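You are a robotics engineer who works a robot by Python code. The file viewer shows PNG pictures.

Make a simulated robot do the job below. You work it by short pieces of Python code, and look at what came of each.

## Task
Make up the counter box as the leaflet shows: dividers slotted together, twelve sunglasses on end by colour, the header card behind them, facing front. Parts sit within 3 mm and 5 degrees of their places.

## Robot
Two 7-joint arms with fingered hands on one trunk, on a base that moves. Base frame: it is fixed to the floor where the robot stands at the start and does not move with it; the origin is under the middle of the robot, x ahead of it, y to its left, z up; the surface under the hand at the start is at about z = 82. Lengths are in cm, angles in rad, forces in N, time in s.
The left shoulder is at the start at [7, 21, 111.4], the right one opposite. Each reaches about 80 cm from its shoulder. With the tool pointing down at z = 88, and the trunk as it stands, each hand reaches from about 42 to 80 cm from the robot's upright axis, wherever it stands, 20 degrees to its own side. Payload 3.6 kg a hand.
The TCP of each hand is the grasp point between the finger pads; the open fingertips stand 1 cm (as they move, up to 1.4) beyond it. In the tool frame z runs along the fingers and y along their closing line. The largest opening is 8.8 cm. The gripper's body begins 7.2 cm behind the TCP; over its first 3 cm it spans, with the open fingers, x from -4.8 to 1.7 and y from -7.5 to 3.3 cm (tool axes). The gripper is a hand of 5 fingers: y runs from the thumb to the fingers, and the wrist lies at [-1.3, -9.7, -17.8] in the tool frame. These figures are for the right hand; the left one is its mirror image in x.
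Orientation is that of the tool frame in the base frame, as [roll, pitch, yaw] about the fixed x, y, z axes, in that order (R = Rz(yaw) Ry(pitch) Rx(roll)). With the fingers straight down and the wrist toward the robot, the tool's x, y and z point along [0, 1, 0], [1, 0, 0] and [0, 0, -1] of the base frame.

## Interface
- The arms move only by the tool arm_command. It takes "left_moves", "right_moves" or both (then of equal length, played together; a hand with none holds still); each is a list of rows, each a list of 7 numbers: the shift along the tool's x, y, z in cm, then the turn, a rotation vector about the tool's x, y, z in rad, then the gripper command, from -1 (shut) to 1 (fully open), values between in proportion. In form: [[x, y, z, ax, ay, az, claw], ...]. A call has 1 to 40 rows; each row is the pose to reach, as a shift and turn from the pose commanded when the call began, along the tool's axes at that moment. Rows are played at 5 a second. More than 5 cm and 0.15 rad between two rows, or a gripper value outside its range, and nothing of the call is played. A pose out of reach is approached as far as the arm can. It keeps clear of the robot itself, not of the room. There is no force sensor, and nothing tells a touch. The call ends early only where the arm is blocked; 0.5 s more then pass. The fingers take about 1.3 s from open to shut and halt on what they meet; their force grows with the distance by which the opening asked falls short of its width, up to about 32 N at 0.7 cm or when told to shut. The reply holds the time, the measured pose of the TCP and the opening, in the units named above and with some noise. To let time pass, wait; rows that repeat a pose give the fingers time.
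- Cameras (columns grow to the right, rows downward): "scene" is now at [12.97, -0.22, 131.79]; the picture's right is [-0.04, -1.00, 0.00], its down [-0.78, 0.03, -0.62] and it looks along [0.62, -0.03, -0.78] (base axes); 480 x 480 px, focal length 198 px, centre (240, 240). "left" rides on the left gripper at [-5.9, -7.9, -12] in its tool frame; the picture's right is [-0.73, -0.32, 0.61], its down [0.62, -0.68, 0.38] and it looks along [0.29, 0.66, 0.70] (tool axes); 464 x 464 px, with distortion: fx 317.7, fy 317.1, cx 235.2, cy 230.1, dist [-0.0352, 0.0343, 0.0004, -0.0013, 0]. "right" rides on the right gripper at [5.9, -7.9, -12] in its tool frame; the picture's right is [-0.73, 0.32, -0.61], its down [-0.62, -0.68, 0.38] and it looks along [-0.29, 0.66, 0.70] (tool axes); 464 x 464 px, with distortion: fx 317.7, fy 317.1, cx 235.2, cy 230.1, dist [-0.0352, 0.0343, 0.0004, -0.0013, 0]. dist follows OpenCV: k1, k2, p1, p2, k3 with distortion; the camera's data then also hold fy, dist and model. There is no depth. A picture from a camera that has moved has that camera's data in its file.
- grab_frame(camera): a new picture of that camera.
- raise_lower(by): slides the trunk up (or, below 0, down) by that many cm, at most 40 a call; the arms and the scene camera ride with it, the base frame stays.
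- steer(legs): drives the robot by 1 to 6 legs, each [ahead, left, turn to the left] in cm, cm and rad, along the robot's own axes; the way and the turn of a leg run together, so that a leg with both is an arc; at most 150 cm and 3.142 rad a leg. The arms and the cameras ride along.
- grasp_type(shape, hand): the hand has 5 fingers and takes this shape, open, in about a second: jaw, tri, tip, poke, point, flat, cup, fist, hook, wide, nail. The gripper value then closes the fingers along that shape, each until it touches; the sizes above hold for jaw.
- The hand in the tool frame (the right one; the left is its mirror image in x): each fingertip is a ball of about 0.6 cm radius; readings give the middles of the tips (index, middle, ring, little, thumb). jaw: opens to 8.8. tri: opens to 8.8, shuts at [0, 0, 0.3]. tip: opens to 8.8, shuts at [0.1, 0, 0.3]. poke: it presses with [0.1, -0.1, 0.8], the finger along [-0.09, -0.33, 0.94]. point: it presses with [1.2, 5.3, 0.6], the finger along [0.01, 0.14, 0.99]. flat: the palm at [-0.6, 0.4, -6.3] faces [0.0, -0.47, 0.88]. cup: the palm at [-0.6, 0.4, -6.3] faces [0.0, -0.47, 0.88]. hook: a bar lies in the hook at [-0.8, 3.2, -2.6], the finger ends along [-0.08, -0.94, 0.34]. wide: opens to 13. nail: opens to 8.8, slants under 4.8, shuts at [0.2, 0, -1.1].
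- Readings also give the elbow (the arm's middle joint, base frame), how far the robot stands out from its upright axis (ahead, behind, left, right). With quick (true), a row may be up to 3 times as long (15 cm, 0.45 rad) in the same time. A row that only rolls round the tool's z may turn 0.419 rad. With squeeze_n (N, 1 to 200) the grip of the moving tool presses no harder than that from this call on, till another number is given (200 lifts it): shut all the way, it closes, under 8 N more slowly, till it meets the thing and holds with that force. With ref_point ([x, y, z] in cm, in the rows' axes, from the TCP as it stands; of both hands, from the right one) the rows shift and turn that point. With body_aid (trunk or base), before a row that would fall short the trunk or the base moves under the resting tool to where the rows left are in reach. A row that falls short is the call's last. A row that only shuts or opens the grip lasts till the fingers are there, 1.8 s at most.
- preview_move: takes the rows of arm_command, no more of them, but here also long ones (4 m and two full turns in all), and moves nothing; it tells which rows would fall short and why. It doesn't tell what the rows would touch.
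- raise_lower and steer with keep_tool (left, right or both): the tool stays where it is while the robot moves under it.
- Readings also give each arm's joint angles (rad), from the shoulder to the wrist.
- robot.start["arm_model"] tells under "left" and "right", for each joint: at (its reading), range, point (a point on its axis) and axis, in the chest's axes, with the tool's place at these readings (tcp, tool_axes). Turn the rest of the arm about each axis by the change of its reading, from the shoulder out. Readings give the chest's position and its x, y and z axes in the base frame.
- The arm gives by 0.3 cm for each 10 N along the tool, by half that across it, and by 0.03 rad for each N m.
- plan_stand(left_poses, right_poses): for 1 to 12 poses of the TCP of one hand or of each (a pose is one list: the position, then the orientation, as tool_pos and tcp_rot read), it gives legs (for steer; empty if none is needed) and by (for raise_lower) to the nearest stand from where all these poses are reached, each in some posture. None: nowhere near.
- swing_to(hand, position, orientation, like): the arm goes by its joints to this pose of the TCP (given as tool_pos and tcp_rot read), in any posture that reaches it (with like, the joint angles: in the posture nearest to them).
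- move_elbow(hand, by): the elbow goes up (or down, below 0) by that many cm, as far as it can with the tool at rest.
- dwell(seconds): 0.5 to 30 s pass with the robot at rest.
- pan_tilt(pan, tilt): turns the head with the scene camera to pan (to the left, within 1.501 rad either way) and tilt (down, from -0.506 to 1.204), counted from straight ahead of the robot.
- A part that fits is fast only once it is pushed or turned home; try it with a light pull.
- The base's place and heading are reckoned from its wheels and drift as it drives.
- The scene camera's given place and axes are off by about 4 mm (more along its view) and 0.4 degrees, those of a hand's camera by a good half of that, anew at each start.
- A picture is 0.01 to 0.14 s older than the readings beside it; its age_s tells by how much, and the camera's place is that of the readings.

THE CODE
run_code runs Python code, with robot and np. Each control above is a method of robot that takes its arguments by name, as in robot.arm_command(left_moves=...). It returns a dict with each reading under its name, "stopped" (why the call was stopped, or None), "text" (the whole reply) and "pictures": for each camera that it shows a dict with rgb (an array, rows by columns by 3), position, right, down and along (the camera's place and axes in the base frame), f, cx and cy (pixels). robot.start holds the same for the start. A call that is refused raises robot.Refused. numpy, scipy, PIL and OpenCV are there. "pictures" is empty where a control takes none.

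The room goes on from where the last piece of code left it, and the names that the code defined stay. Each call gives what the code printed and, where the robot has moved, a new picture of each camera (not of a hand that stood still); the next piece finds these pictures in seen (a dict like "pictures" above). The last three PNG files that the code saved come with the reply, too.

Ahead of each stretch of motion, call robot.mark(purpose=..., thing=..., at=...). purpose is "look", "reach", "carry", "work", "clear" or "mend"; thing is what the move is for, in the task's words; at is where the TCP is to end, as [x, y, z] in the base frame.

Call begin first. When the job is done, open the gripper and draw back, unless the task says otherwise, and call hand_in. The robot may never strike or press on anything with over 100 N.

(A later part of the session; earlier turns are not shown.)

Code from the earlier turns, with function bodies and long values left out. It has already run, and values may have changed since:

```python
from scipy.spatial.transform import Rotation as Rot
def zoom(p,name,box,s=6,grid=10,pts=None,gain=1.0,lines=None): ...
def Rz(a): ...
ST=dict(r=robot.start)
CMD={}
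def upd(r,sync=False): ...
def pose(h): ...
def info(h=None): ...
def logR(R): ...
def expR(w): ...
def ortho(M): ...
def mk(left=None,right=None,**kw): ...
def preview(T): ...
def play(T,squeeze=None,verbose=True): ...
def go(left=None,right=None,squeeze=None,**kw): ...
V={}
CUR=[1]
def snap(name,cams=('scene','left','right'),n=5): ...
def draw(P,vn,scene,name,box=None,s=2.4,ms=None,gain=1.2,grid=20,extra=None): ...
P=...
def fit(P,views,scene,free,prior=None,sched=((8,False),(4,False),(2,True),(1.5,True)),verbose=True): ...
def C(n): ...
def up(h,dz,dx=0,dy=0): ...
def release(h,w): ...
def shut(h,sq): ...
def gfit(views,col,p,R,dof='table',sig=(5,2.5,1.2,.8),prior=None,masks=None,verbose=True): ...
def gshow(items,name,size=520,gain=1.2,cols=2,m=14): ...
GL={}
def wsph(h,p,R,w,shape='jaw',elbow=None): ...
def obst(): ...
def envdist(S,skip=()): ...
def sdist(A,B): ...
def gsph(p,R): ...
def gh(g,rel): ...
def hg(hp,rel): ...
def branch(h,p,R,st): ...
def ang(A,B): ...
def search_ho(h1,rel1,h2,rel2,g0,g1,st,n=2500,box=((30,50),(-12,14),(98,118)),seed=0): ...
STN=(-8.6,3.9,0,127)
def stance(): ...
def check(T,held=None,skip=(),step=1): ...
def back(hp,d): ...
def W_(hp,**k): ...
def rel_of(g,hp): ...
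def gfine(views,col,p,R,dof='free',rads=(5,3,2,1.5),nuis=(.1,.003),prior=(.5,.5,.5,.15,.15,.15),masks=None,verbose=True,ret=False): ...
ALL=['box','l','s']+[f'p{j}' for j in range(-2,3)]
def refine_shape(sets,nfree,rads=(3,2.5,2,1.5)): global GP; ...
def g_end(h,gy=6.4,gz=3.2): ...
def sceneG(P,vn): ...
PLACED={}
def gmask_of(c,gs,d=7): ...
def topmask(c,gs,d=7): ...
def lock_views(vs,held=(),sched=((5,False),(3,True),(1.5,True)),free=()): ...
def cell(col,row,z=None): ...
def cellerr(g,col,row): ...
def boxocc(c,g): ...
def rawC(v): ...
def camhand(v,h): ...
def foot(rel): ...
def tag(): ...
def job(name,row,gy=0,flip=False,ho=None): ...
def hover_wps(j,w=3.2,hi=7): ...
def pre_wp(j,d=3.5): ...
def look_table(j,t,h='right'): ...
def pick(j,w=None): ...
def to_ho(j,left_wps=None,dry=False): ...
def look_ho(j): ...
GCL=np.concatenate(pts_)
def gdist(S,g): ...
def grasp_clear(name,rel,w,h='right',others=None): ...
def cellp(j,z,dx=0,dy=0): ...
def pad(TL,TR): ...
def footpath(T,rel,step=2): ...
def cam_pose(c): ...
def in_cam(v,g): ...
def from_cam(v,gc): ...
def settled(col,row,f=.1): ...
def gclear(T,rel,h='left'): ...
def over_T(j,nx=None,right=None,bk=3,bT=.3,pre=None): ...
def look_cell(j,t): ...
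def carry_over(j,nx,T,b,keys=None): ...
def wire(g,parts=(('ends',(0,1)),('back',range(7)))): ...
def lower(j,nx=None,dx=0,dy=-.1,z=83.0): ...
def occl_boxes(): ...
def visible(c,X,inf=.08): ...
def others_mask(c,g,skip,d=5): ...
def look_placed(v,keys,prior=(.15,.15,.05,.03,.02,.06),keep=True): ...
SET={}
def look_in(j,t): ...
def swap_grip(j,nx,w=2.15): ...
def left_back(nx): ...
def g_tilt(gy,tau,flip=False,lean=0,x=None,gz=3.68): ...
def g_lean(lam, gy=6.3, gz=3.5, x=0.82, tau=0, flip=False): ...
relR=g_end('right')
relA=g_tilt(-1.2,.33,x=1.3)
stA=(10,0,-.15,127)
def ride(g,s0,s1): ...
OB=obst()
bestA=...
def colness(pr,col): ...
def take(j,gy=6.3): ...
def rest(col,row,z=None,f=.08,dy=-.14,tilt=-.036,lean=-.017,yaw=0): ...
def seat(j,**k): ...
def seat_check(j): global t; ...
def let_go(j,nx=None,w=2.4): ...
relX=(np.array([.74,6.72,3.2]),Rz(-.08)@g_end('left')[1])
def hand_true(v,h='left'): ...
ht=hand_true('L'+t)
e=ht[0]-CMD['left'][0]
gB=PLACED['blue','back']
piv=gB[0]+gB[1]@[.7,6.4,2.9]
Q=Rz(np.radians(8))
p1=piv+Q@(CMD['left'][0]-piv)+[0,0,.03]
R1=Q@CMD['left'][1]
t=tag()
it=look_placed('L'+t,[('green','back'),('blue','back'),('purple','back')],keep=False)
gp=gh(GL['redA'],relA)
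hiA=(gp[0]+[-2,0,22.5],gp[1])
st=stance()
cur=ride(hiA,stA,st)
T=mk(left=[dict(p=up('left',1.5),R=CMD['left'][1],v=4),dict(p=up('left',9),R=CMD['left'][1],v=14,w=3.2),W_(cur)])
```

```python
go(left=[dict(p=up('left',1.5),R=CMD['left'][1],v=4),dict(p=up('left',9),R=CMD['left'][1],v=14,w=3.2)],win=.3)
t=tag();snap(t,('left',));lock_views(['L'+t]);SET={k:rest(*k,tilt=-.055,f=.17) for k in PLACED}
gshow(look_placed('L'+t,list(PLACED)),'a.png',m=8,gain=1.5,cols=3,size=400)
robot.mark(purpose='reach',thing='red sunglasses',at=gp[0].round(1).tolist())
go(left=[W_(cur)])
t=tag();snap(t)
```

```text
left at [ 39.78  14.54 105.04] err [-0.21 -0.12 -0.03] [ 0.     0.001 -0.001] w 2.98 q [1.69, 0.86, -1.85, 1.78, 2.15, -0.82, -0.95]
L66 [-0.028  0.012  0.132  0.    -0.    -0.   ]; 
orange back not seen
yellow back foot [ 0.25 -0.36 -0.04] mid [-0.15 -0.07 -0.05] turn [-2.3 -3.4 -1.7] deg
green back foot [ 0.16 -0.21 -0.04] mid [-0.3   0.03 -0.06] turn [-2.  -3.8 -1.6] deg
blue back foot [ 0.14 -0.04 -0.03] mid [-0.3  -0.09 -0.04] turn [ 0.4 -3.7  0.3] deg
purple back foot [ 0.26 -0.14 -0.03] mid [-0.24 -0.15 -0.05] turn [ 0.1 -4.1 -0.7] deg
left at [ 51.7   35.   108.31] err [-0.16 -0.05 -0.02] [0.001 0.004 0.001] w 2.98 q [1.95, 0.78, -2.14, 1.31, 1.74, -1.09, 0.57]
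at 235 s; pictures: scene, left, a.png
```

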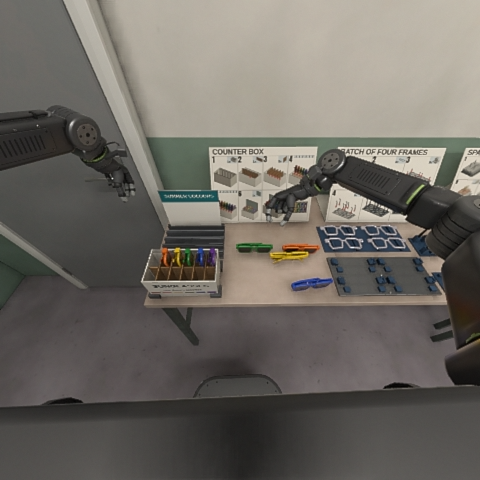

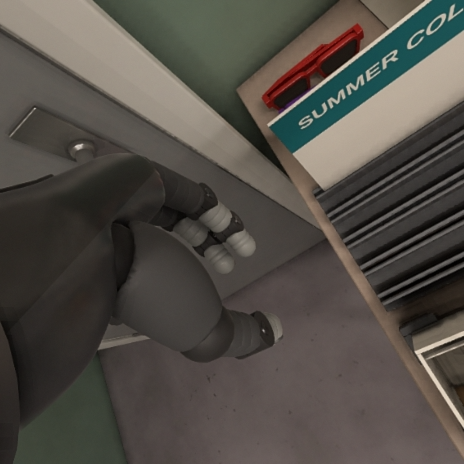

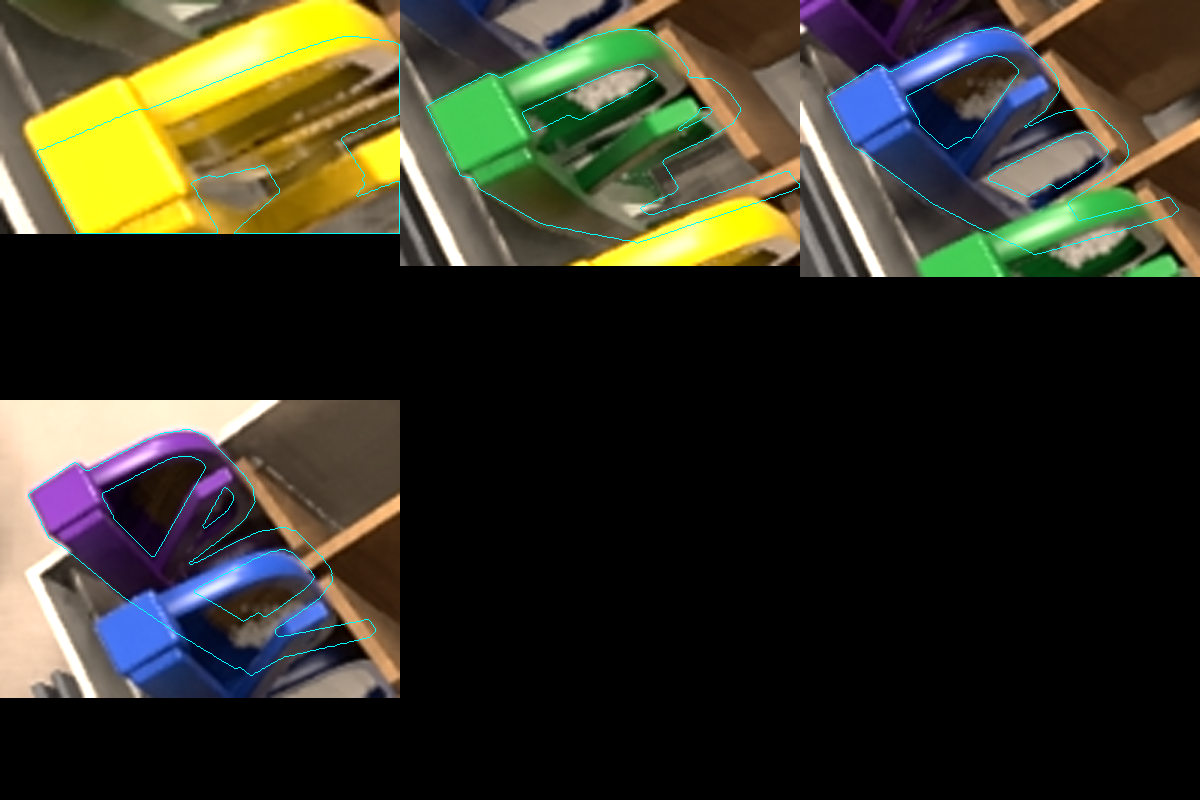

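```python
PLACED['yellow','back']=rest('yellow','back',tilt=-.054,f=.2,dy=-.25,lean=-.028,yaw=.04);PLACED['orange','back']=rest('orange','back',tilt=-.056,f=.22,dy=-.08,lean=-.026)
def leg_to(x,y,a):
    x0,y0,a0=ST['r']['robot x, y, heading'];d=Rz(-a0)[:2,:2]@[x-x0,y-y0];th=a-a0
    Vm=np.eye(2) if abs(th)<1e-4 else np.array([[np.sin(th),np.cos(th)-1],[1-np.cos(th),np.sin(th)]])/th
    return [float(v) for v in np.linalg.solve(Vm,d)]+[float(th)]
def drive(legs):
    s0=ST['r']['robot x, y, heading'];r=upd(robot.steer(legs=legs));s1=r['robot x, y, heading']
    for h in CMD:
        q=ride(CMD[h],s0,s1);p=pose(h);print(h,'drift',(p[0]-q[0]).round(2),logR(p[1]@q[1].T).round(3));CMD[h]=q
    print(s1,r['text'][:200]);return r
print(CUR,STN)
print(leg_to(*stA[:3]))
```

```text
[1] (-8.6, 3.9, 0, 127)
[19.299070516464337, -2.3837831891357957, -0.151]
at 235 s; pictures: none, as the robot has not moved
```

```python
WT=[np.zeros(3),np.eye(3)]
obst0=obst
def obst():
    o=obst0()
    for k in o:
        if k not in('box','boxfill'): p,R,lo,hi=o[k];o[k]=(WT[0]+WT[1]@p,WT[1]@R,lo,hi)
    return o
def reloc(b0):
    """move all models as the box moved from b0=(bx,by,bw) to its present fit"""
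    global OB
    Q=Rz(P['bw']-b0[2]);tr=np.array([P['bx'],P['by'],0])-Q@[b0[0],b0[1],0];f=lambda g:(tr+Q@g[0],Q@g[1])
    for D in(GL,PLACED,SET):
        for k in D: D[k]=f(D[k])
    P['h_x'],P['h_y'],_=tr+Q@[P['h_x'],P['h_y'],0];P['h_w']+=P['bw']-b0[2]
    WT[:]=f(WT);OB=obst();print('box moved by',np.round([P['bx']-b0[0],P['by']-b0[1],P['bw']-b0[2]],3))
drive([leg_to(*stA[:3])])
t=tag();snap(t)
draw(P,'S'+t,sceneG,'a.png',(120,240,300,400),5)
gshow([('L'+t,*GL['redA']),('L'+t,*GL['purpleB'])],'b.png',m=30,gain=1.5)
```

```text
left drift [ 0.23 -0.3  -0.  ] [0.001 0.002 0.   ]
right drift [ 0.2  -0.14  0.23] [-0.004 -0.001 -0.005]
[9.78, 0.18, -0.147] clock: 237.2
left_tool_pos: [74.86, 21.8, 108.33]
left_tcp_rot: [-2.81, -0.001, 1.52]
left_width: 2.98
left_shape: tri
left_fingertips: [[-0.81, 2.19, 0.31], [0.81, 2.14, 0.48], [2.05, -0.63, -4.61],
at 237 s; pictures: scene, right, left, a.png, b.png
```

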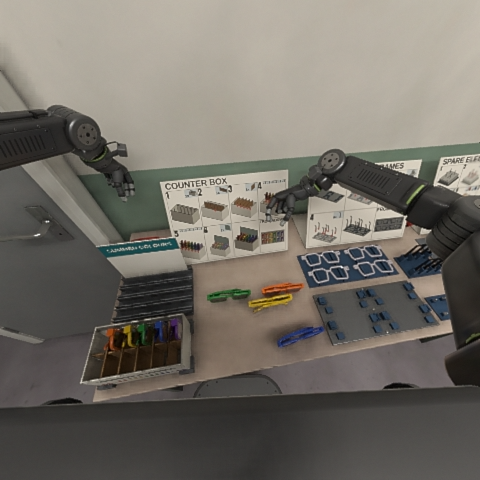

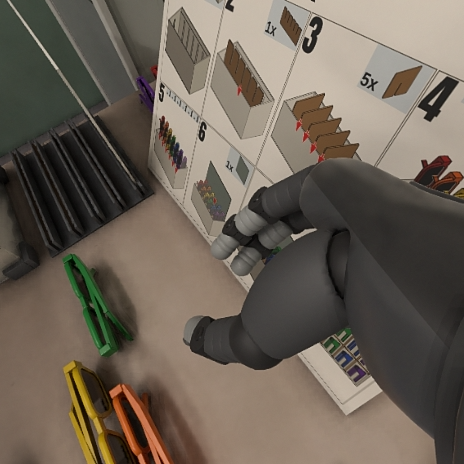

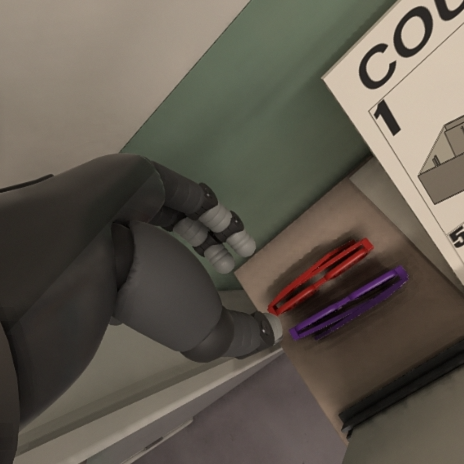

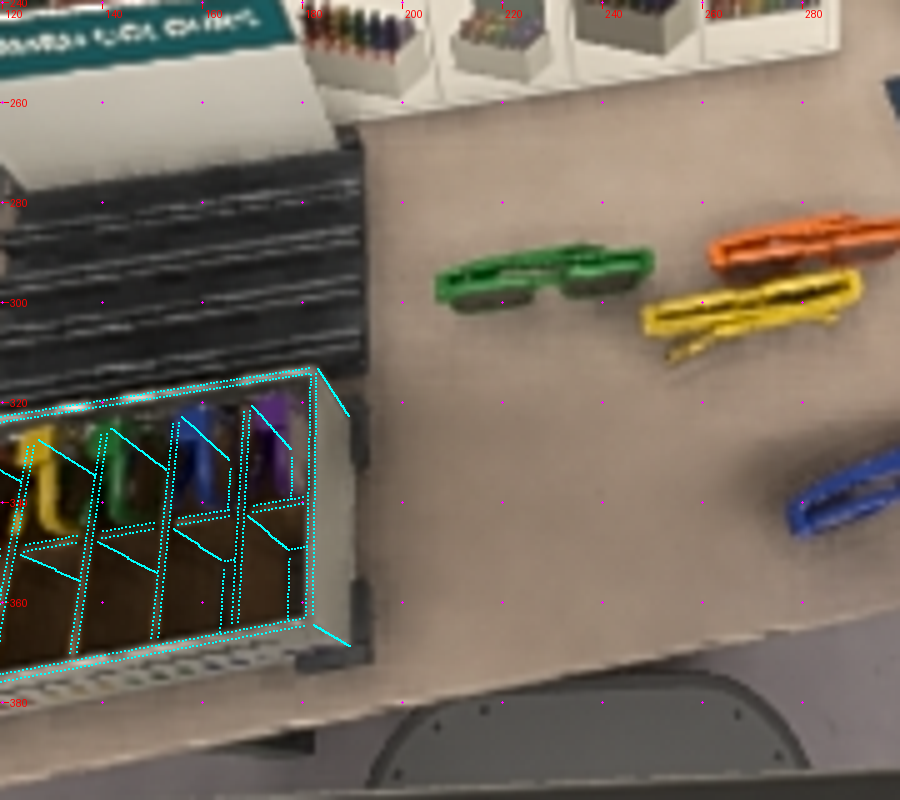

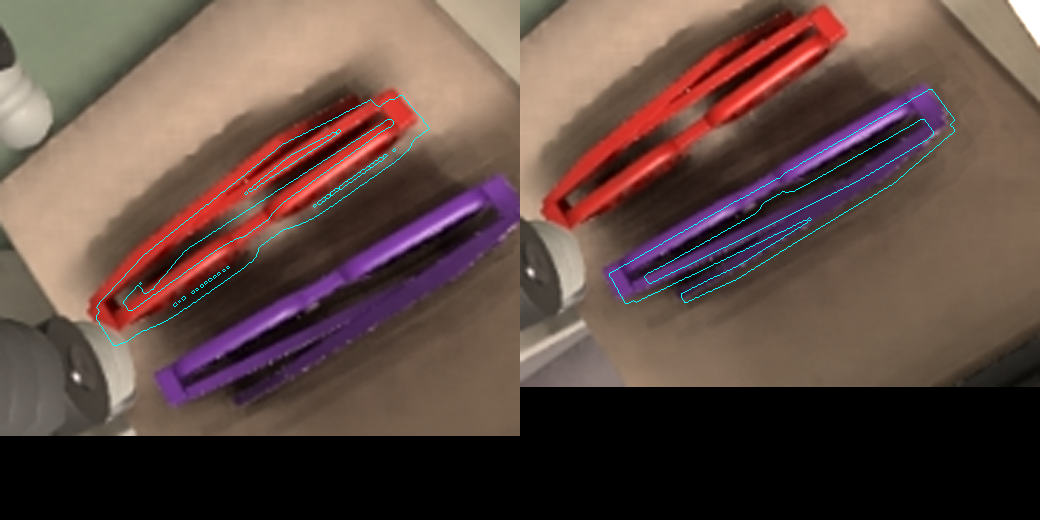

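```python
jr=job('redA','back');jr['rel']=relA;jp=job('purpleB','front')
it=[look_table(jr,t,'left'),look_table(jp,t,'left')];gshow(it,'a.png',m=10,gain=1.5)
print(grasp_clear('redA',relA,3.0,'left'));info()
gp=gh(GL['redA'],relA)
T=mk(left=[dict(p=gp[0]+[0,0,9],R=gp[1]),W_(back(gp,3.5),v=8),W_(gp,v=5)]);check(T,skip=('boxfill','table'));preview(T)
e=np.array(ST['r']['left_elbow']);print(envdist(wsph('left',*CMD['left'],3,'tri',e),('table',)))
```

```text
fine red [75.7  23.08 82.12] [-0.    -0.003 -0.052] n [(147, 0.93)] med 0.34 sd [0.021 0.046 0.094 0.004 0.004 0.005] nuis []
redA moved by [0.4  0.05 0.  ] 0.002
fine purple [73.16 22.34 82.16] [-1.000e-03 -0.000e+00  3.018e+00] n [(220, 0.9)] med 0.45 sd [0.013 0.046 0.094 0.004 0.004 0.003] nuis []
purpleB moved by [0.31 0.04 0.  ] -0.002
{'redA': (0.25, 0), 'purpleB': (1.16, 20)}
left [74.86, 21.8, 108.33] [-2.81, -0.001, 1.52] w 2.98 q [1.95, 0.78, -2.14, 1.31, 1.74, -1.09, 0.57] elb [45.43, 36.26, 133.37]
right [61.31, -20.0, 104.04] [-2.766, -0.735, 1.946] w 3.15 q [1.41, 0.7, -1.57, 1.24, 2.26, -1.19, -0.09] elb [36.23, -42.72, 122.38]
clock 237.2 chest [10.7, 0.2, 126.17] [9.78, 0.18, -0.147]
14 rows {'left env': (1.59, 'leaf0:32', 13), 'left margin': (0.3, '', 0), 'hands': (31.24, '', 7)}
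14 rows: every row is in reach
left fingertips at the last pose, as now bent (base frame): [[79.1, 20.7, 84.8], [79.1, 22.3, 84.7], [78.2, 23.6, 90.4], [78.3, 24.6, 91.0], [74.9, 21.7, 86.3]]
(5.17, 'wall:7')
at 237 s; pictures: scene, a.png
```

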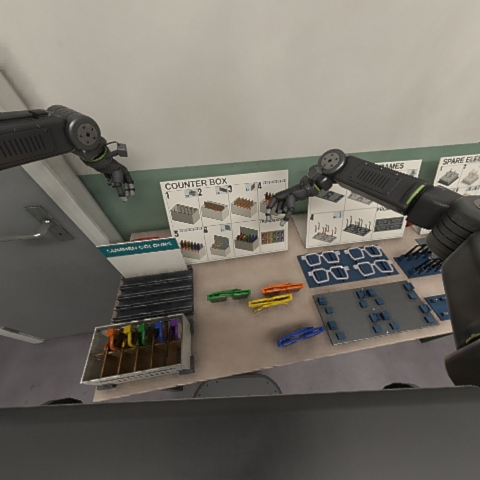

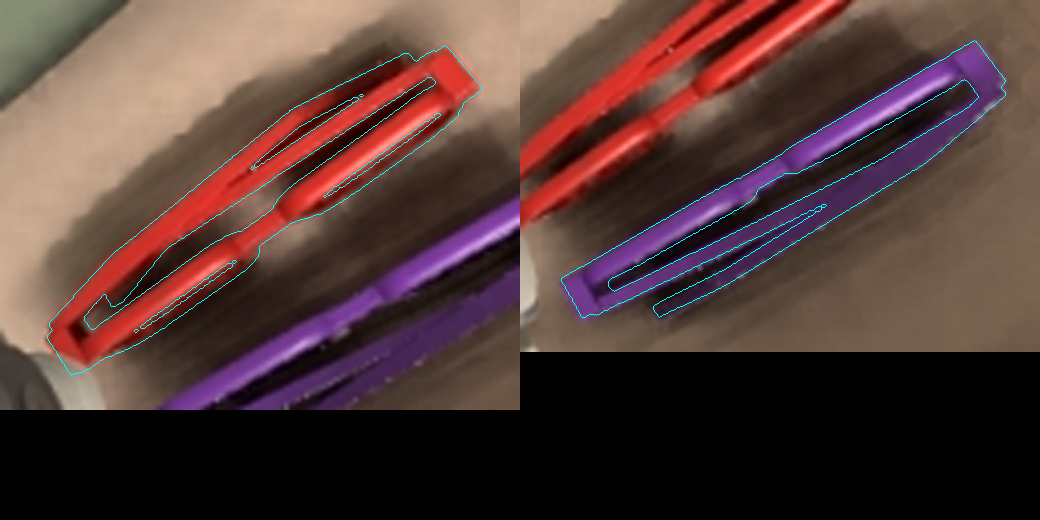

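```python
o,Rl,lo,hi=OB['leaf0'];Lc=[o+Rl@[0,y,z] for y,z in((21,0),(21,30),(-21,30),(-21,0))]
lines=[(Lc[i],Lc[(i+1)%4]) for i in range(4)]
o,Rh,lo,hi=OB['header'];Hc=[o+Rh@[-.1,y,z] for y,z in((10.5,83),(10.5,102.8),(-10.5,102.8),(-10.5,83))];lines+=[(Hc[i],Hc[i+1]) for i in range(3)]
zoom(C('L'+t),'a.png',(200,0,464,464),2.2,grid=20,lines=[(Lc[0],Lc[1]),(Lc[1],Lc[1]+(Lc[2]-Lc[1])*.2),(Hc[0],Hc[0]+[0,0,8])],gain=1.4)
zoom(C('S'+t),'b.png',(80,150,310,290),4.5,grid=20,lines=lines)
zoom(C('R'+t),'c.png',(0,0,260,260),3.5,grid=20,lines=lines[:1]+lines[3:4]+lines[6:])
```

```text
at 237 s; pictures: a.png, b.png, c.png
```

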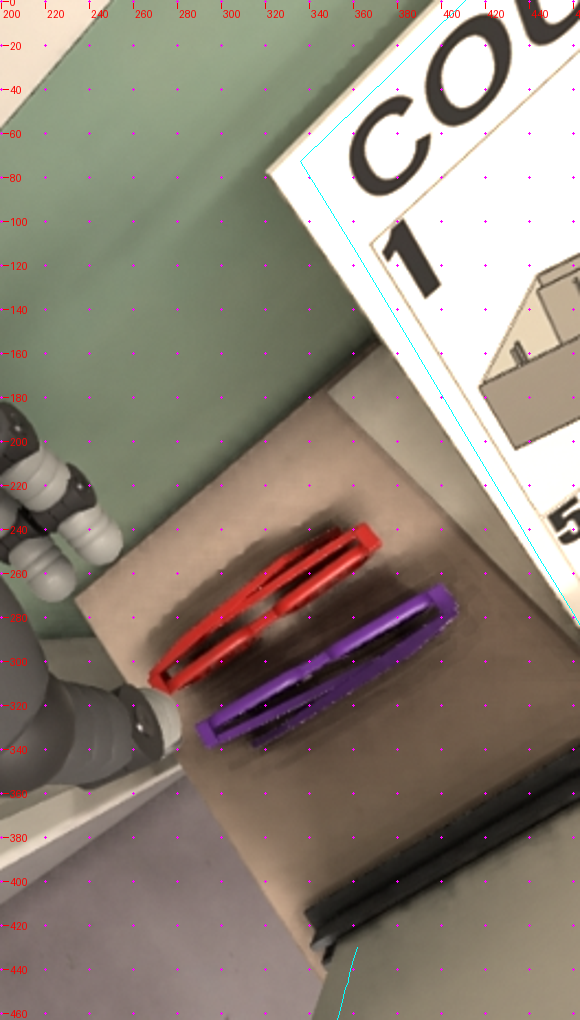

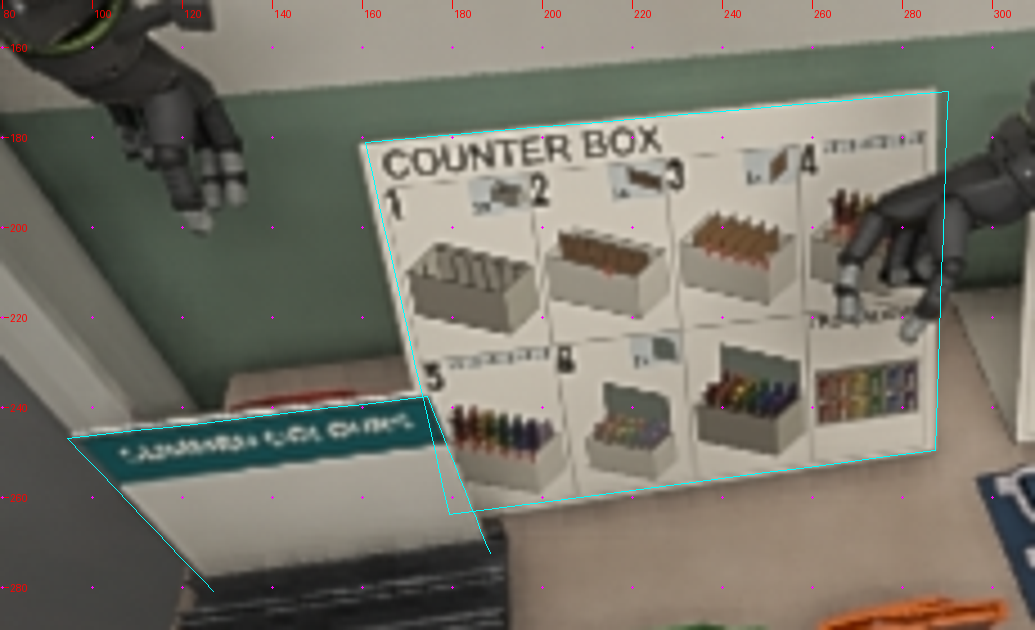

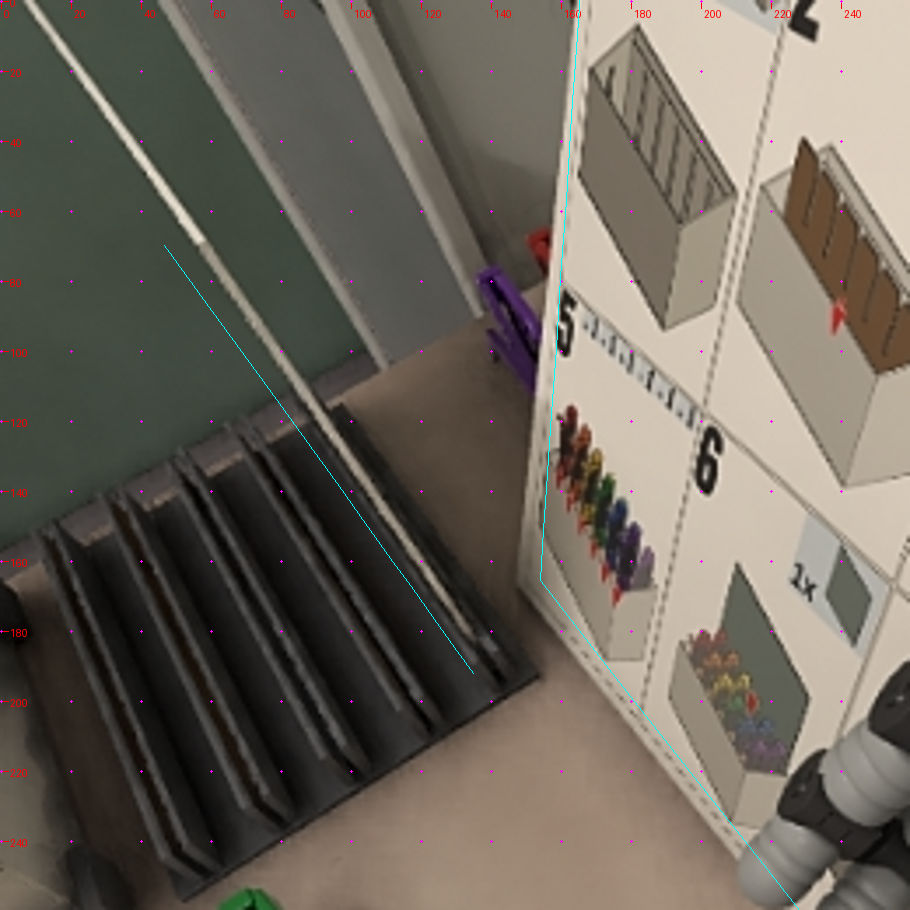

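```python
obst1=obst
def obst():
    o=obst1();p,R,lo,hi=o['leaf0'];o['leaf0']=(p,R,[-.6,-21,0],[1,21.6,30]);return o
OB=obst();OB['header']=(OB['header'][0]+[.5,0,0],)+OB['header'][1:]
st=stance();oth=[k for k in OB]
def only(S,n): return envdist(S,[k for k in OB if k!=n])[0]
for gy in(-1.5,-.7,0):
  for lean in(0,.1,.2):
    for tau in(.28,.35):
        rel=g_tilt(gy,tau,lean=-lean,x=1.25);gp=gh(GL['redA'],rel);m,q,e=branch('left',*gp,st);S=wsph('left',*gp,3,'tri',e)
        print(gy,lean,tau,'m',round(m,2),'leaf',only(S,'leaf0'),'hdr',only(S,'header'),'wall',only(S,'wall'),'hands',round(sdist(wsph('left',*rel,1.8,'tri'),wsph('right',*relR,3,'tri')),2),grasp_clear('redA',rel,3,'left'))
```

```text
-1.5 0 0.28 m 0.66 leaf 0.95 hdr 2.27 wall 2.99 hands 2.92 {'redA': (0.17, 0), 'purpleB': (1.11, 20)}
-1.5 0 0.35 m 0.58 leaf 0.4 hdr 2.71 wall 2.89 hands 2.89 {'redA': (0.15, 0), 'purpleB': (1.16, 20)}
-1.5 0.1 0.28 m 0.69 leaf 2.25 hdr 2.02 wall 2.99 hands 2.67 {'redA': (0.16, 0), 'purpleB': (1.11, 20)}
-1.5 0.1 0.35 m 0.62 leaf 1.83 hdr 2.47 wall 2.89 hands 2.67 {'redA': (0.12, 0), 'purpleB': (1.16, 20)}
-1.5 0.2 0.28 m 0.71 leaf 3.66 hdr 1.6 wall 2.98 hands 2.47 {'redA': (0.14, 0), 'purpleB': (1.1, 20)}
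-1.5 0.2 0.35 m 0.63 leaf 3.35 hdr 2.05 wall 2.87 hands 2.5 {'redA': (0.08, 0), 'purpleB': (1.15, 20)}
-0.7 0 0.28 m 0.66 leaf 1.53 hdr 2.25 wall 2.97 hands 2.21 {'redA': (0.29, 5), 'purpleB': (1.07, 20)}
-0.7 0 0.35 m 0.58 leaf 1.06 hdr 2.69 wall 2.87 hands 2.17 {'redA': (0.27, 5), 'purpleB': (1.13, 20)}
-0.7 0.1 0.28 m 0.7 leaf 2.91 hdr 2.0 wall 2.96 hands 1.93 {'redA': (0.28, 0), 'purpleB': (1.07, 20)}
-0.7 0.1 0.35 m 0.61 leaf 2.55 hdr 2.44 wall 2.86 hands 1.93 {'redA': (0.27, 0), 'purpleB': (1.12, 20)}
-0.7 0.2 0.28 m 0.72 leaf 4.37 hdr 1.57 wall 2.96 hands 1.71 {'redA': (0.24, 0), 'purpleB': (1.06, 20)}
-0.7 0.2 0.35 m 0.62 leaf 4.09 hdr 2.02 wall 2.85 hands 1.75 {'redA': (0.21, 0), 'purpleB': (1.12, 20)}
0 0 0.28 m 0.66 leaf 2.09 hdr 2.23 wall 2.95 hands 1.61 {'redA': (0.29, 0), 'purpleB': (1.07, 20)}
0 0 0.35 m 0.59 leaf 1.68 hdr 2.67 wall 2.85 hands 1.57 {'redA': (0.26, 0), 'purpleB': (1.11, 20)}
0 0.1 0.28 m 0.7 leaf 3.51 hdr 1.98 wall 2.95 hands 1.32 {'redA': (0.29, 0), 'purpleB': (1.02, 21)}
0 0.1 0.35 m 0.61 leaf 3.2 hdr 2.42 wall 2.85 hands 1.31 {'redA': (0.25, 0), 'purpleB': (1.12, 20)}
0 0.2 0.28 m 0.72 leaf 5.0 hdr 1.55 wall 2.94 hands 1.08 {'redA': (0.26, 0), 'purpleB': (0.97, 21)}
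0 0.2 0.35 m 0.62 leaf 4.76 hdr 1.99 wall 2.83 hands 1.12 {'redA': (0.22, 0), 'purpleB': (1.11, 21)}
at 237 s; pictures: none, as the robot has not moved
```

```python
relA=g_tilt(-1.5,.29,lean=-.12,x=1.35,gz=3.76);jr['rel']=relA;gp=gh(GL['redA'],relA);print(grasp_clear('redA',relA,3.45,'left'))
T=mk(left=[dict(p=gp[0]+[.3,.3,10],R=gp[1],w=3.6,v=14),dict(p=gp[0]+[.3,.2,4],R=gp[1],v=8)]);check(T,skip=('boxfill','table'))
robot.mark(purpose='reach',thing='red sunglasses',at=gp[0].round(1).tolist())
play(T);info()
e=np.array(ST['r']['left_elbow']);S=wsph('left',*CMD['left'],3,'tri',e);print([(n,only(S,n)) for n in('leaf0','header','wall')])
t=tag();snap(t,('left','right','scene'));gshow([look_table(jr,t,'left'),look_table(jp,t,'left')],'a.png',m=10,gain=1.5)
zoom(C('S'+t),'b.png',(0,130,240,310),4,grid=0,gain=1.4)
```

```text
{'redA': (0.43, 20), 'purpleB': (1.03, 20)}
11 rows {'left env': (2.29, 'wall:7', 7), 'left margin': (0.3, '', 0), 'hands': (32.81, '', 10)}
left at [77.58 21.63 89.91] err [ 0.31 -0.08 -0.  ] [0.001 0.005 0.003] w 3.42 q [1.51, 0.66, -2.1, 0.98, 1.85, -0.7, 0.38]
left [77.58, 21.63, 89.91] [-2.847, 0.119, 1.522] w 3.42 q [1.51, 0.66, -2.1, 0.98, 1.85, -0.7, 0.38] elb [48.36, 32.74, 122.7]
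right [61.36, -20.02, 103.95] [-2.764, -0.737, 1.945] w 3.15 q [1.42, 0.71, -1.57, 1.25, 2.26, -1.19, -0.08] elb [36.26, -42.79, 121.99]
clock 239.7 chest [10.7, 0.11, 125.77] [9.78, 0.18, -0.147]
[('leaf0', 3.57), ('header', 5.94), ('wall', 2.58)]
fine red [75.87 23.1  82.17] [ 0.001 -0.006 -0.063] n [(196, 0.71)] med 0.53 sd [0.013 0.018 0.049 0.004 0.004 0.002] nuis []
redA moved by [0.17 0.02 0.  ] -0.011
fine purple [73.35 22.37 82.17] [ 0.007 -0.     3.025] n [(321, 0.73)] med 0.68 sd [0.008 0.016 0.041 0.004 0.004 0.001] nuis []
purpleB moved by [0.19 0.03 0.  ] 0.007
at 240 s; pictures: scene, left, a.png, b.png
```

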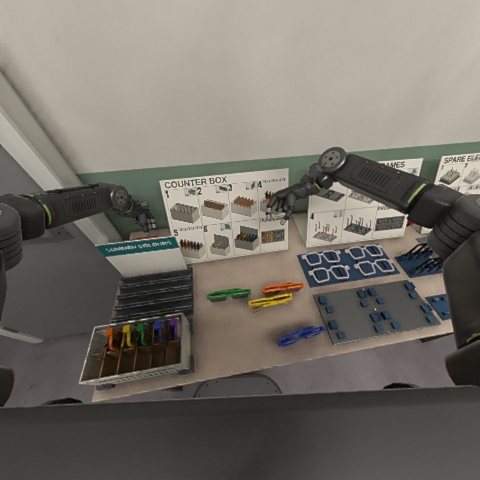

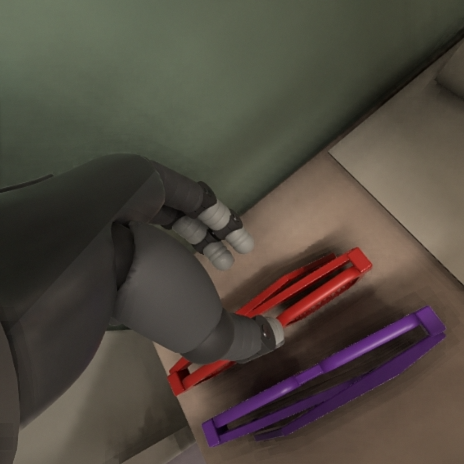

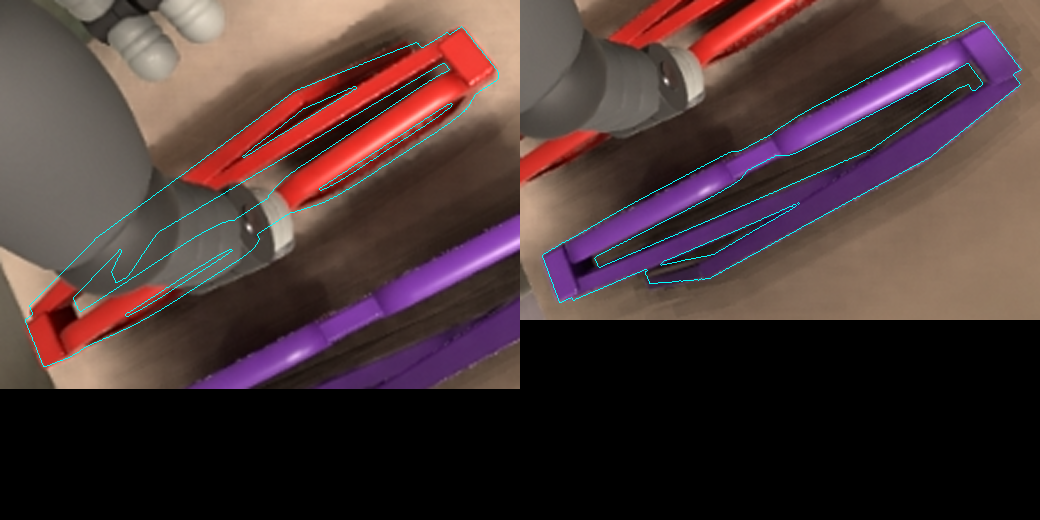

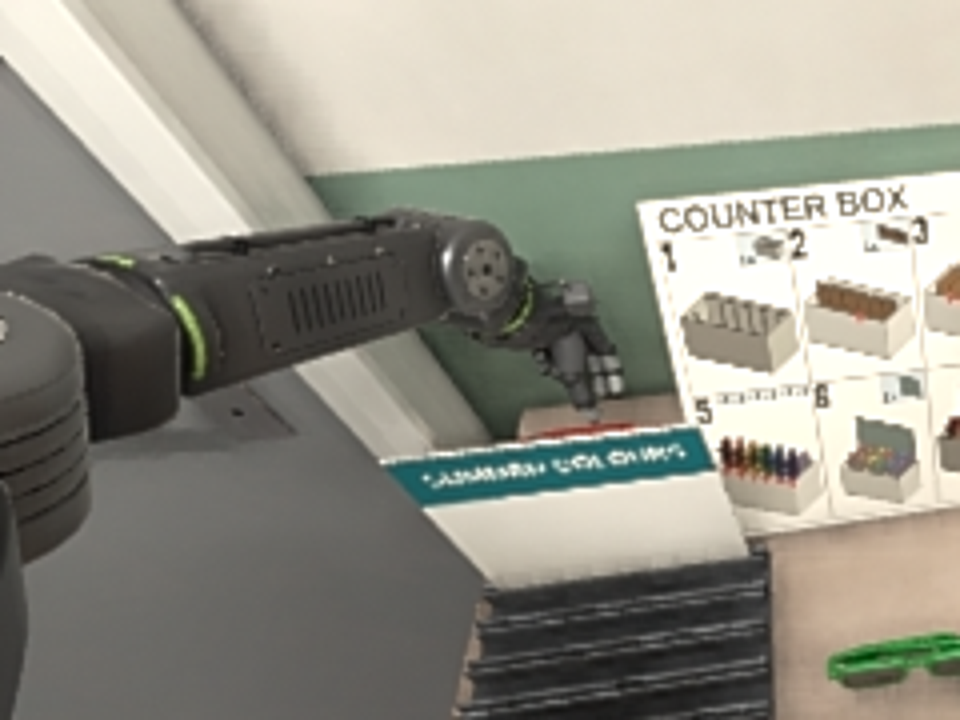

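```python
CMD['left']=(CMD['left'][0]+[.27,-.12,0],CMD['left'][1]);CMD['right']=(CMD['right'][0]+[.22,-.15,.1],CMD['right'][1])
gp=gh(GL['redA'],relA)
go(left=[dict(p=gp[0]+[0,0,2],R=gp[1],v=6),W_(gp,v=5)],win=.3)
e=np.array(ST['r']['left_elbow']);S=wsph('left',*CMD['left'],3,'tri',e);print([(n,only(S,n)) for n in('leaf0','header','wall')])
r=shut('left',8)
t=tag();snap(t,('left',))
g=gfit(['L'+t],'red',*GL['redA'],'free',sig=(4,2),prior=[.2,.2,.2,.1,.2,.1]);g=gfine(['L'+t],'red',*g,prior=(.2,.2,.2,.1,.2,.1))
gshow([('L'+t,*g),('L'+t,*GL['purpleB'])],'a.png',m=10,gain=1.5)
```

```text
left at [77.07 21.65 85.74] err [-0.05  0.13 -0.17] [0.    0.007 0.006] w 3.42 q [1.4, 0.63, -2.06, 0.89, 1.86, -0.66, 0.33]
[('leaf0', 2.44), ('header', 2.52), ('wall', 2.71)]
left at [77.1  21.39 85.91] err [-0.02 -0.13 -0.  ] [0.    0.005 0.006] w 2.04 q [1.4, 0.63, -2.07, 0.9, 1.85, -0.65, 0.34]
red [75.7  23.14 82.34] [-0.004  0.074 -0.06 ] res 0.12 sd [0.012 0.014 0.042 0.007 0.003 0.002]
fine red [75.66 23.11 82.45] [-0.008  0.068 -0.062] n [(274, 0.9)] med 0.28 sd [0.013 0.014 0.05  0.009 0.004 0.002] nuis []
at 243 s; pictures: scene, left, a.png
```

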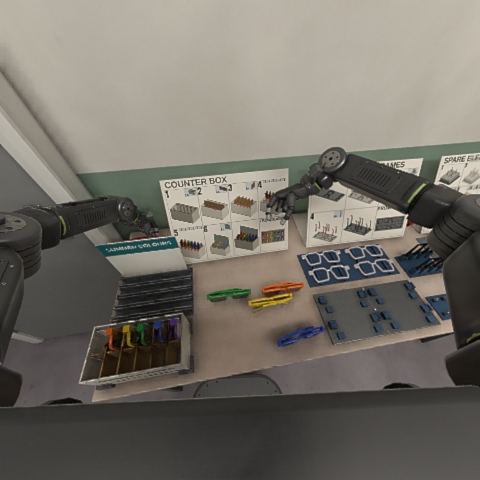

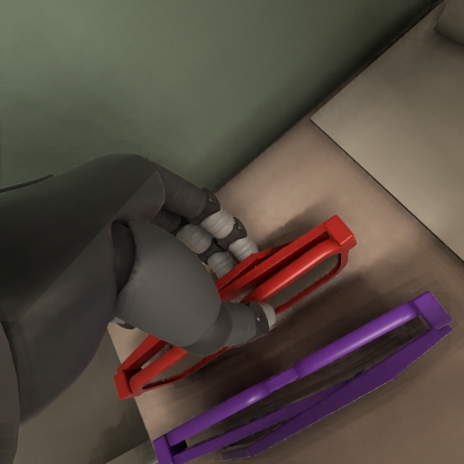

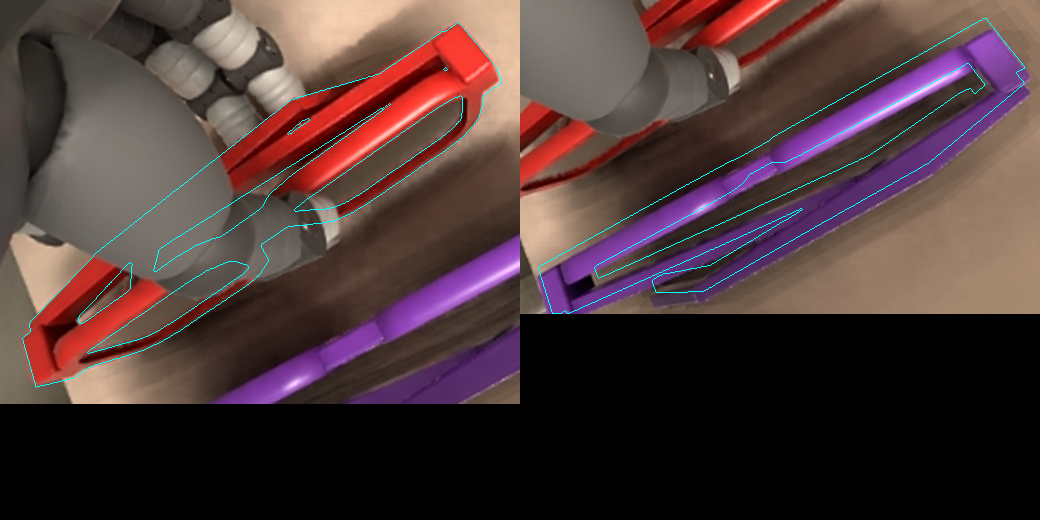

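```python
look_table(jp,t,'left')
jr['rel']=rel_of(g,pose('left'))
T=mk(left=[dict(p=up('left',4),R=CMD['left'][1],v=7),dict(p=up('left',24,dx=-2,dy=.5),R=CMD['left'][1],v=16)]);check(T,held={'left':jr['rel']},skip=('table','boxfill'))
robot.mark(purpose='carry',thing='red sunglasses',at=T['left'][-1][0].round(1).tolist())
play(T)
t=tag();snap(t,('left',));g0=hg(pose('left'),jr['rel'])
g=gfit(['L'+t],'red',*g0,'free',sig=(4,2),prior=[.2,.2,.2,.1,.2,.1]);g=gfine(['L'+t],'red',*g,prior=(.2,.2,.2,.1,.2,.1))
jr['rel']=rel_of(g,pose('left'));print(jr['rel'][0].round(2),(GCL@g[1].T+g[0])[:,2].min())
gshow([('L'+t,*g)],'a.png',m=10,gain=1.5)
```

```text
fine purple [73.12 22.44 82.  ] [ 0.009 -0.005  3.02 ] n [(447, 0.71)] med 0.25 sd [0.005 0.017 0.038 0.004 0.002 0.001] nuis []
purpleB moved by [-0.23  0.07  0.  ] -0.005
12 rows {'left env': (2.34, 'header:35', 0), 'left margin': (0.36, '', 11), 'hands': (32.75, '', 3), 'glasses env': (3.2, 'leaf0:0', 6), 'glasses-other hand': (34.82, '', 9)}
left at [ 75.01  21.78 109.87] err [-0.11 -0.24 -0.04] [0.002 0.005 0.006] w 2.17 q [1.95, 0.85, -2.08, 1.32, 1.79, -1.06, 0.52]
red [ 73.67  23.5  106.48] [-0.012  0.093 -0.034] res 0.15 sd [0.011 0.014 0.046 0.007 0.003 0.002]
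fine red [ 73.6   23.46 106.6 ] [-0.012  0.096 -0.033] n [(220, 0.84)] med 0.21 sd [0.013 0.014 0.055 0.01  0.003 0.002] nuis []
[ 1.14 -1.68  3.37] 106.4459178479351
at 246 s; pictures: scene, left, a.png
```

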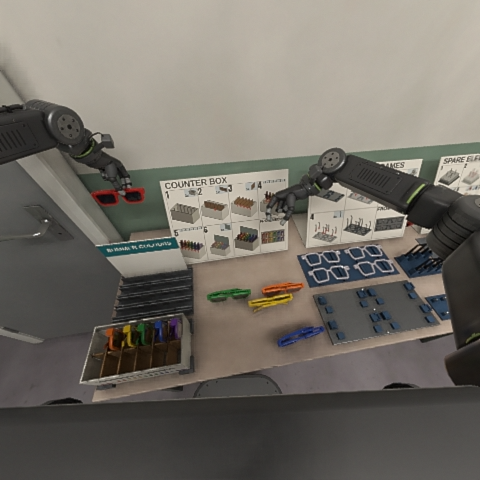

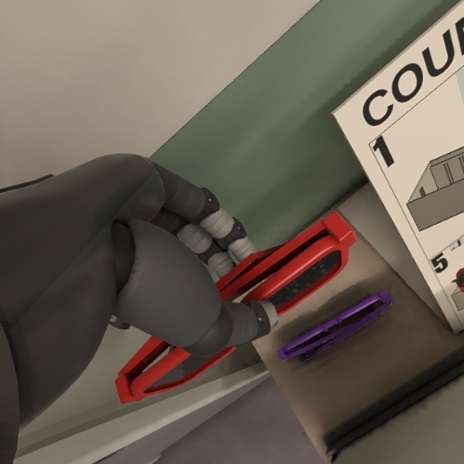

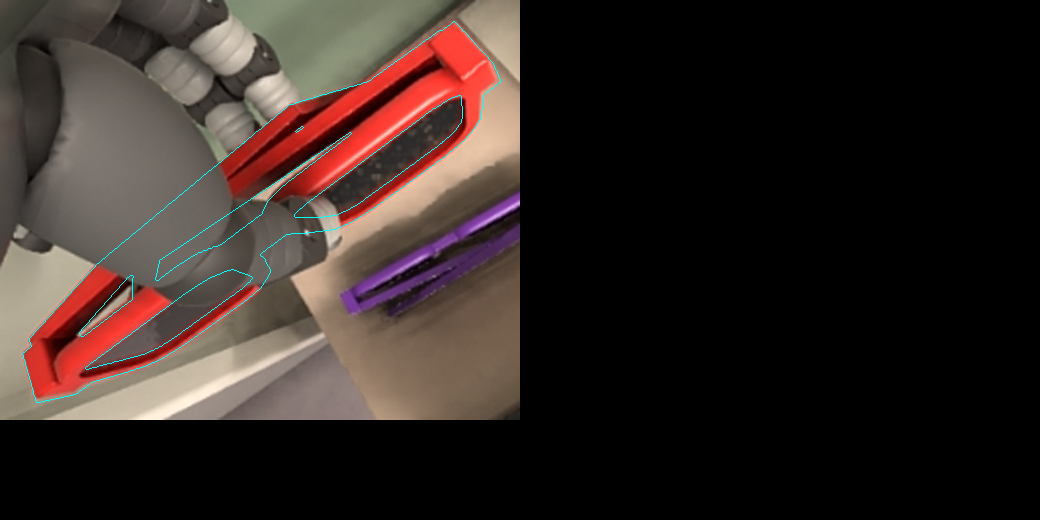

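```python
stB2=(0,4,.12,126)
drive([leg_to(*stB2[:3])])
def resync(n=6):
    # the rows are relative to the arm's own aim: average some readings to label it anew
    acc={h:[] for h in CMD}
    for i in range(n):
        r=robot.grab_frame(camera='scene');upd(r)
        for h in CMD: acc[h].append(pose(h))
    for h in CMD:
        p=np.mean([a[0] for a in acc[h]],0);R=ortho(np.mean([a[1] for a in acc[h]],0));print(h,(p-CMD[h][0]).round(2),logR(R@CMD[h][1].T).round(3),np.std([a[0] for a in acc[h]],0).round(2));CMD[h]=(p,R)
resync()
t=tag();snap(t)
st=stance();print(st)
g0=hg(CMD['left'],jr['rel'])
for seed in range(3):
    c_,d=search_ho('left',jr['rel'],'right',relR,g0,cell('red','back'),st,n=2000,box=((40,62),(-5,28),(104,122)),seed=seed)
    print(round(c_,2),d[0][0].round(1),logR(d[0][1]).round(2),d[1:])
    if seed==0 or c_<bestA[0]: bestA=(c_,d)
```

```text
left drift [-0.58 -1.01 -0.01] [0.001 0.004 0.006]
right drift [-0.46 -0.9   0.09] [-0.003 -0.004 -0.002]
[0.19, 4.78, 0.122] clock: 247.6
left_tool_pos: [56.8, 42.19, 109.9]
left_tcp_rot: [-2.848, 0.118, 1.783]
left_width: 2.0
left_shape: tri
left_fingertips: [[-0.8, 1.65, 0.34], [0.82, 1.49, 0.4], [2.1, -0.42, -5.51], [3.1
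left [-0.58 -1.01 -0.01] [0.001 0.004 0.006] [0. 0. 0.]
right [-0.46 -0.9   0.09] [-0.003 -0.004 -0.002] [0. 0. 0.]
(0.38, 4.0600000000000005, 0.122, 126.04)
6.57 [ 59.2  18.6 111. ] [-0.92  0.71  1.72] (0.51, 0.5, array([ 1.87,  0.7 , -2.02,  1.44,  2.21, -0.91,  2.32]), array([ 1.92,  0.19, -2.06,  1.97,  0.53, -0.91, -0.64]), 6.1, 17.8, 3.0, 3.1)
6.74 [ 55.5  19.3 111.4] [-0.91  0.86  1.8 ] (0.5, 0.5, array([ 1.91,  0.8 , -2.06,  1.56,  2.32, -0.92,  2.35]), array([ 1.99,  0.17, -1.98,  2.01,  0.84, -0.9 , -0.82]), 5.9, 17.8, 3.2, 3.1)
6.08 [ 62.    5.7 111.2] [-0.66  0.22  1.22] (0.52, 0.52, array([ 1.95,  0.24, -2.03,  1.3 ,  1.84, -0.9 ,  2.24]), array([ 0.33,  0.13, -0.78,  2.  , -0.64, -0.89, -1.4 ]), 6.6, 17.8, np.float64(1.9), 3.1)
at 248 s; pictures: scene, right, left
```

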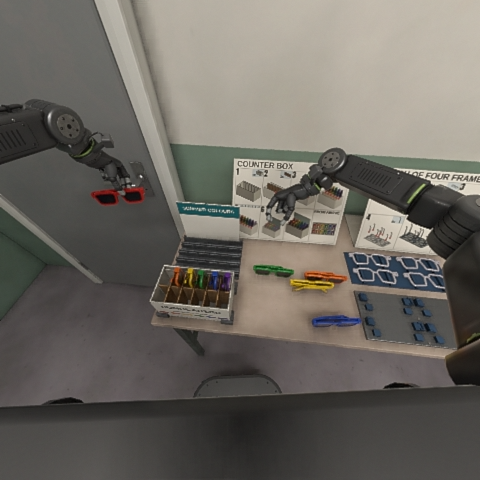

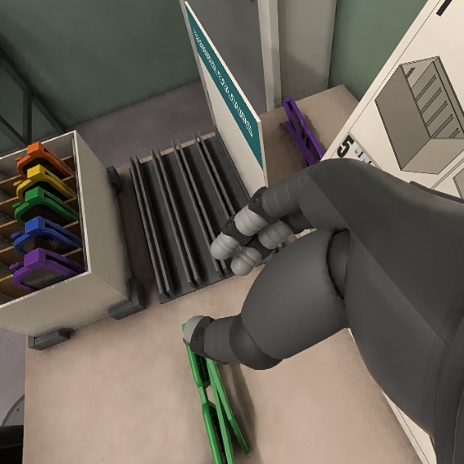

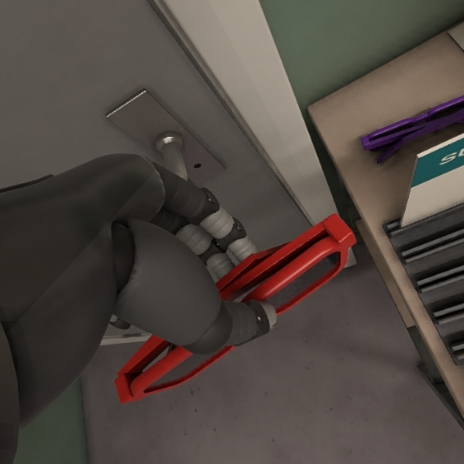

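```python
def relocate(vs,held=()):
    b0=(P['bx'],P['by'],P['bw'])
    for v in vs: V[v]['mask']=gmask_of(C(v),held)|topmask(C(v),PLACED.values())
    fit(P,{v:ALL for v in vs},sceneG,['bx','by','bw'],{f'{v}_{i}':(0,.08 if i<3 else .002) for v in vs for i in range(6)},sched=((10,False),(6,False),(4,False),(3,True),(1.5,True)),verbose=False)
    for v in vs: print(v,np.round([P[f'{v}_{i}'] for i in range(6)],3))
    reloc(b0)
relocate(['S'+t,'R'+t])
draw(P,'S'+t,sceneG,'a.png',(130,240,260,340),6);draw(P,'R'+t,sceneG,'b.png',(0,110,180,360),4)
def search2(h1,rel1,h2,rel2,g1,st,n=2500,box=((30,50),(-12,14),(98,118)),seed=0,start=None):
    rg=np.random.default_rng(seed);a=start or CMD[h1];a2=CMD[h2];b=gh(g1,rel2)
    def tt(a,A): return max(ang(a[1],A[1])/.62,np.linalg.norm(a[0]-A[0])/18)
    def cost(p,R):
        g=(p-R@[1,3,3],R);A=gh(g,rel1);B=gh(g,rel2)
        m1,q1,e1=branch(h1,*A,st)
        if m1<.1: return 50-m1,None
        m2,q2,e2=branch(h2,*B,st)
        if m2<.1: return 30-m2,None
        S1_,S2_=wsph(h1,*A,2,elbow=e1),wsph(h2,*B,3,elbow=e2); ed=min(envdist(S1_)[0],envdist(S2_)[0],envdist(gsph(*g))[0]); ad=sdist(S1_[-9:],S2_[-9:])
        t1=tt(a,A);t3=tt(a2,B);t2=tt((b[0]+[0,0,11],b[1]),B)
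        c=max(t1,t3)+.3*(t1+t3)+t2*1.3+8*(max(0,.45-m1)+max(0,.45-m2))+max(0,6-ed)*.6+max(0,8-ad)*.5
        return c,(g,round(m1,2),round(m2,2),q1.round(2),q2.round(2),round(ed,1),round(ad,1),round(t1,1),round(t3,1),round(t2,1))
    lo,hi=np.array(box,float).T;best=(99,None);bp=bR=None
    for i in range(n):
        if i<n//2 or bp is None: p=rg.uniform(lo,hi);R=Rot.random(random_state=rg.integers(1<<30)).as_matrix()
        else:
            s=rg.choice([1,.4,.15]);p=np.clip(bp+rg.normal(0,4*s,3),lo,hi);R=expR(rg.normal(0,.3*s,3))@bR
        c,d=cost(p,R)
        if c<best[0]: best=(c,d);bp,bR=p,R
    return best
cands=[]
for seed in range(4):
    c_,d=search2('left',jr['rel'],'right',relR,cell('red','back'),st,n=2000,box=((40,62),(-5,30),(104,122)),seed=seed)
    print(round(c_,2),d[0][0].round(1),logR(d[0][1]).round(2),d[1:]);cands.append((c_,d))
```

```text
S72 [ 0.004 -0.022  0.014  0.001  0.     0.   ]
R72 [-0.022  0.018  0.013 -0.    -0.    -0.   ]
box moved by [0.02  0.235 0.001]
10.8 [ 48.1  -2.8 125.7] [-2.31 -0.28 -0.32] (0.49, 0.45, array([ 0.9 ,  0.27, -1.22,  1.47, -2.37, -0.9 , -1.29]), array([ 0.57,  0.86, -0.93,  1.71, -2.41, -0.95, -1.01]), 6.0, 17.8, 3.8, 2.9, 3.8)
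11.29 [ 45.    7.1 126.3] [-2.45 -0.97  0.7 ] (0.44, 0.5, array([ 0.15,  0.04, -0.85,  2.07, -1.88, -0.87, -2.42]), array([ 0.44,  0.57, -0.41,  1.81,  2.33, -0.91,  0.92]), 6.2, 17.6, 4.3, 2.3, 3.8)
10.47 [ 39.1  32.3 116.6] [ 2.09  0.11 -0.45] (0.28, 0.45, array([-0.13, -0.12, -0.52,  2.2 , -1.71, -1.13, -1.1 ]), array([ 2.26,  0.05, -1.9 ,  1.74,  1.78, -0.9 ,  2.18]), 6.5, 17.8, 3.6, np.float64(2.0), 3.0)
10.89 [ 47.   10.8 106.3] [-0.3   0.15  1.23] (0.37, 0.37, array([ 2.18,  0.33, -2.2 ,  1.89,  1.71, -1.04,  2.57]), array([ 0.01, -0.03, -1.06,  2.14, -1.09, -1.04, -1.06]), 5.9, 17.8, np.float64(1.7), 4.2, 2.8)
at 248 s; pictures: a.png, b.png
```

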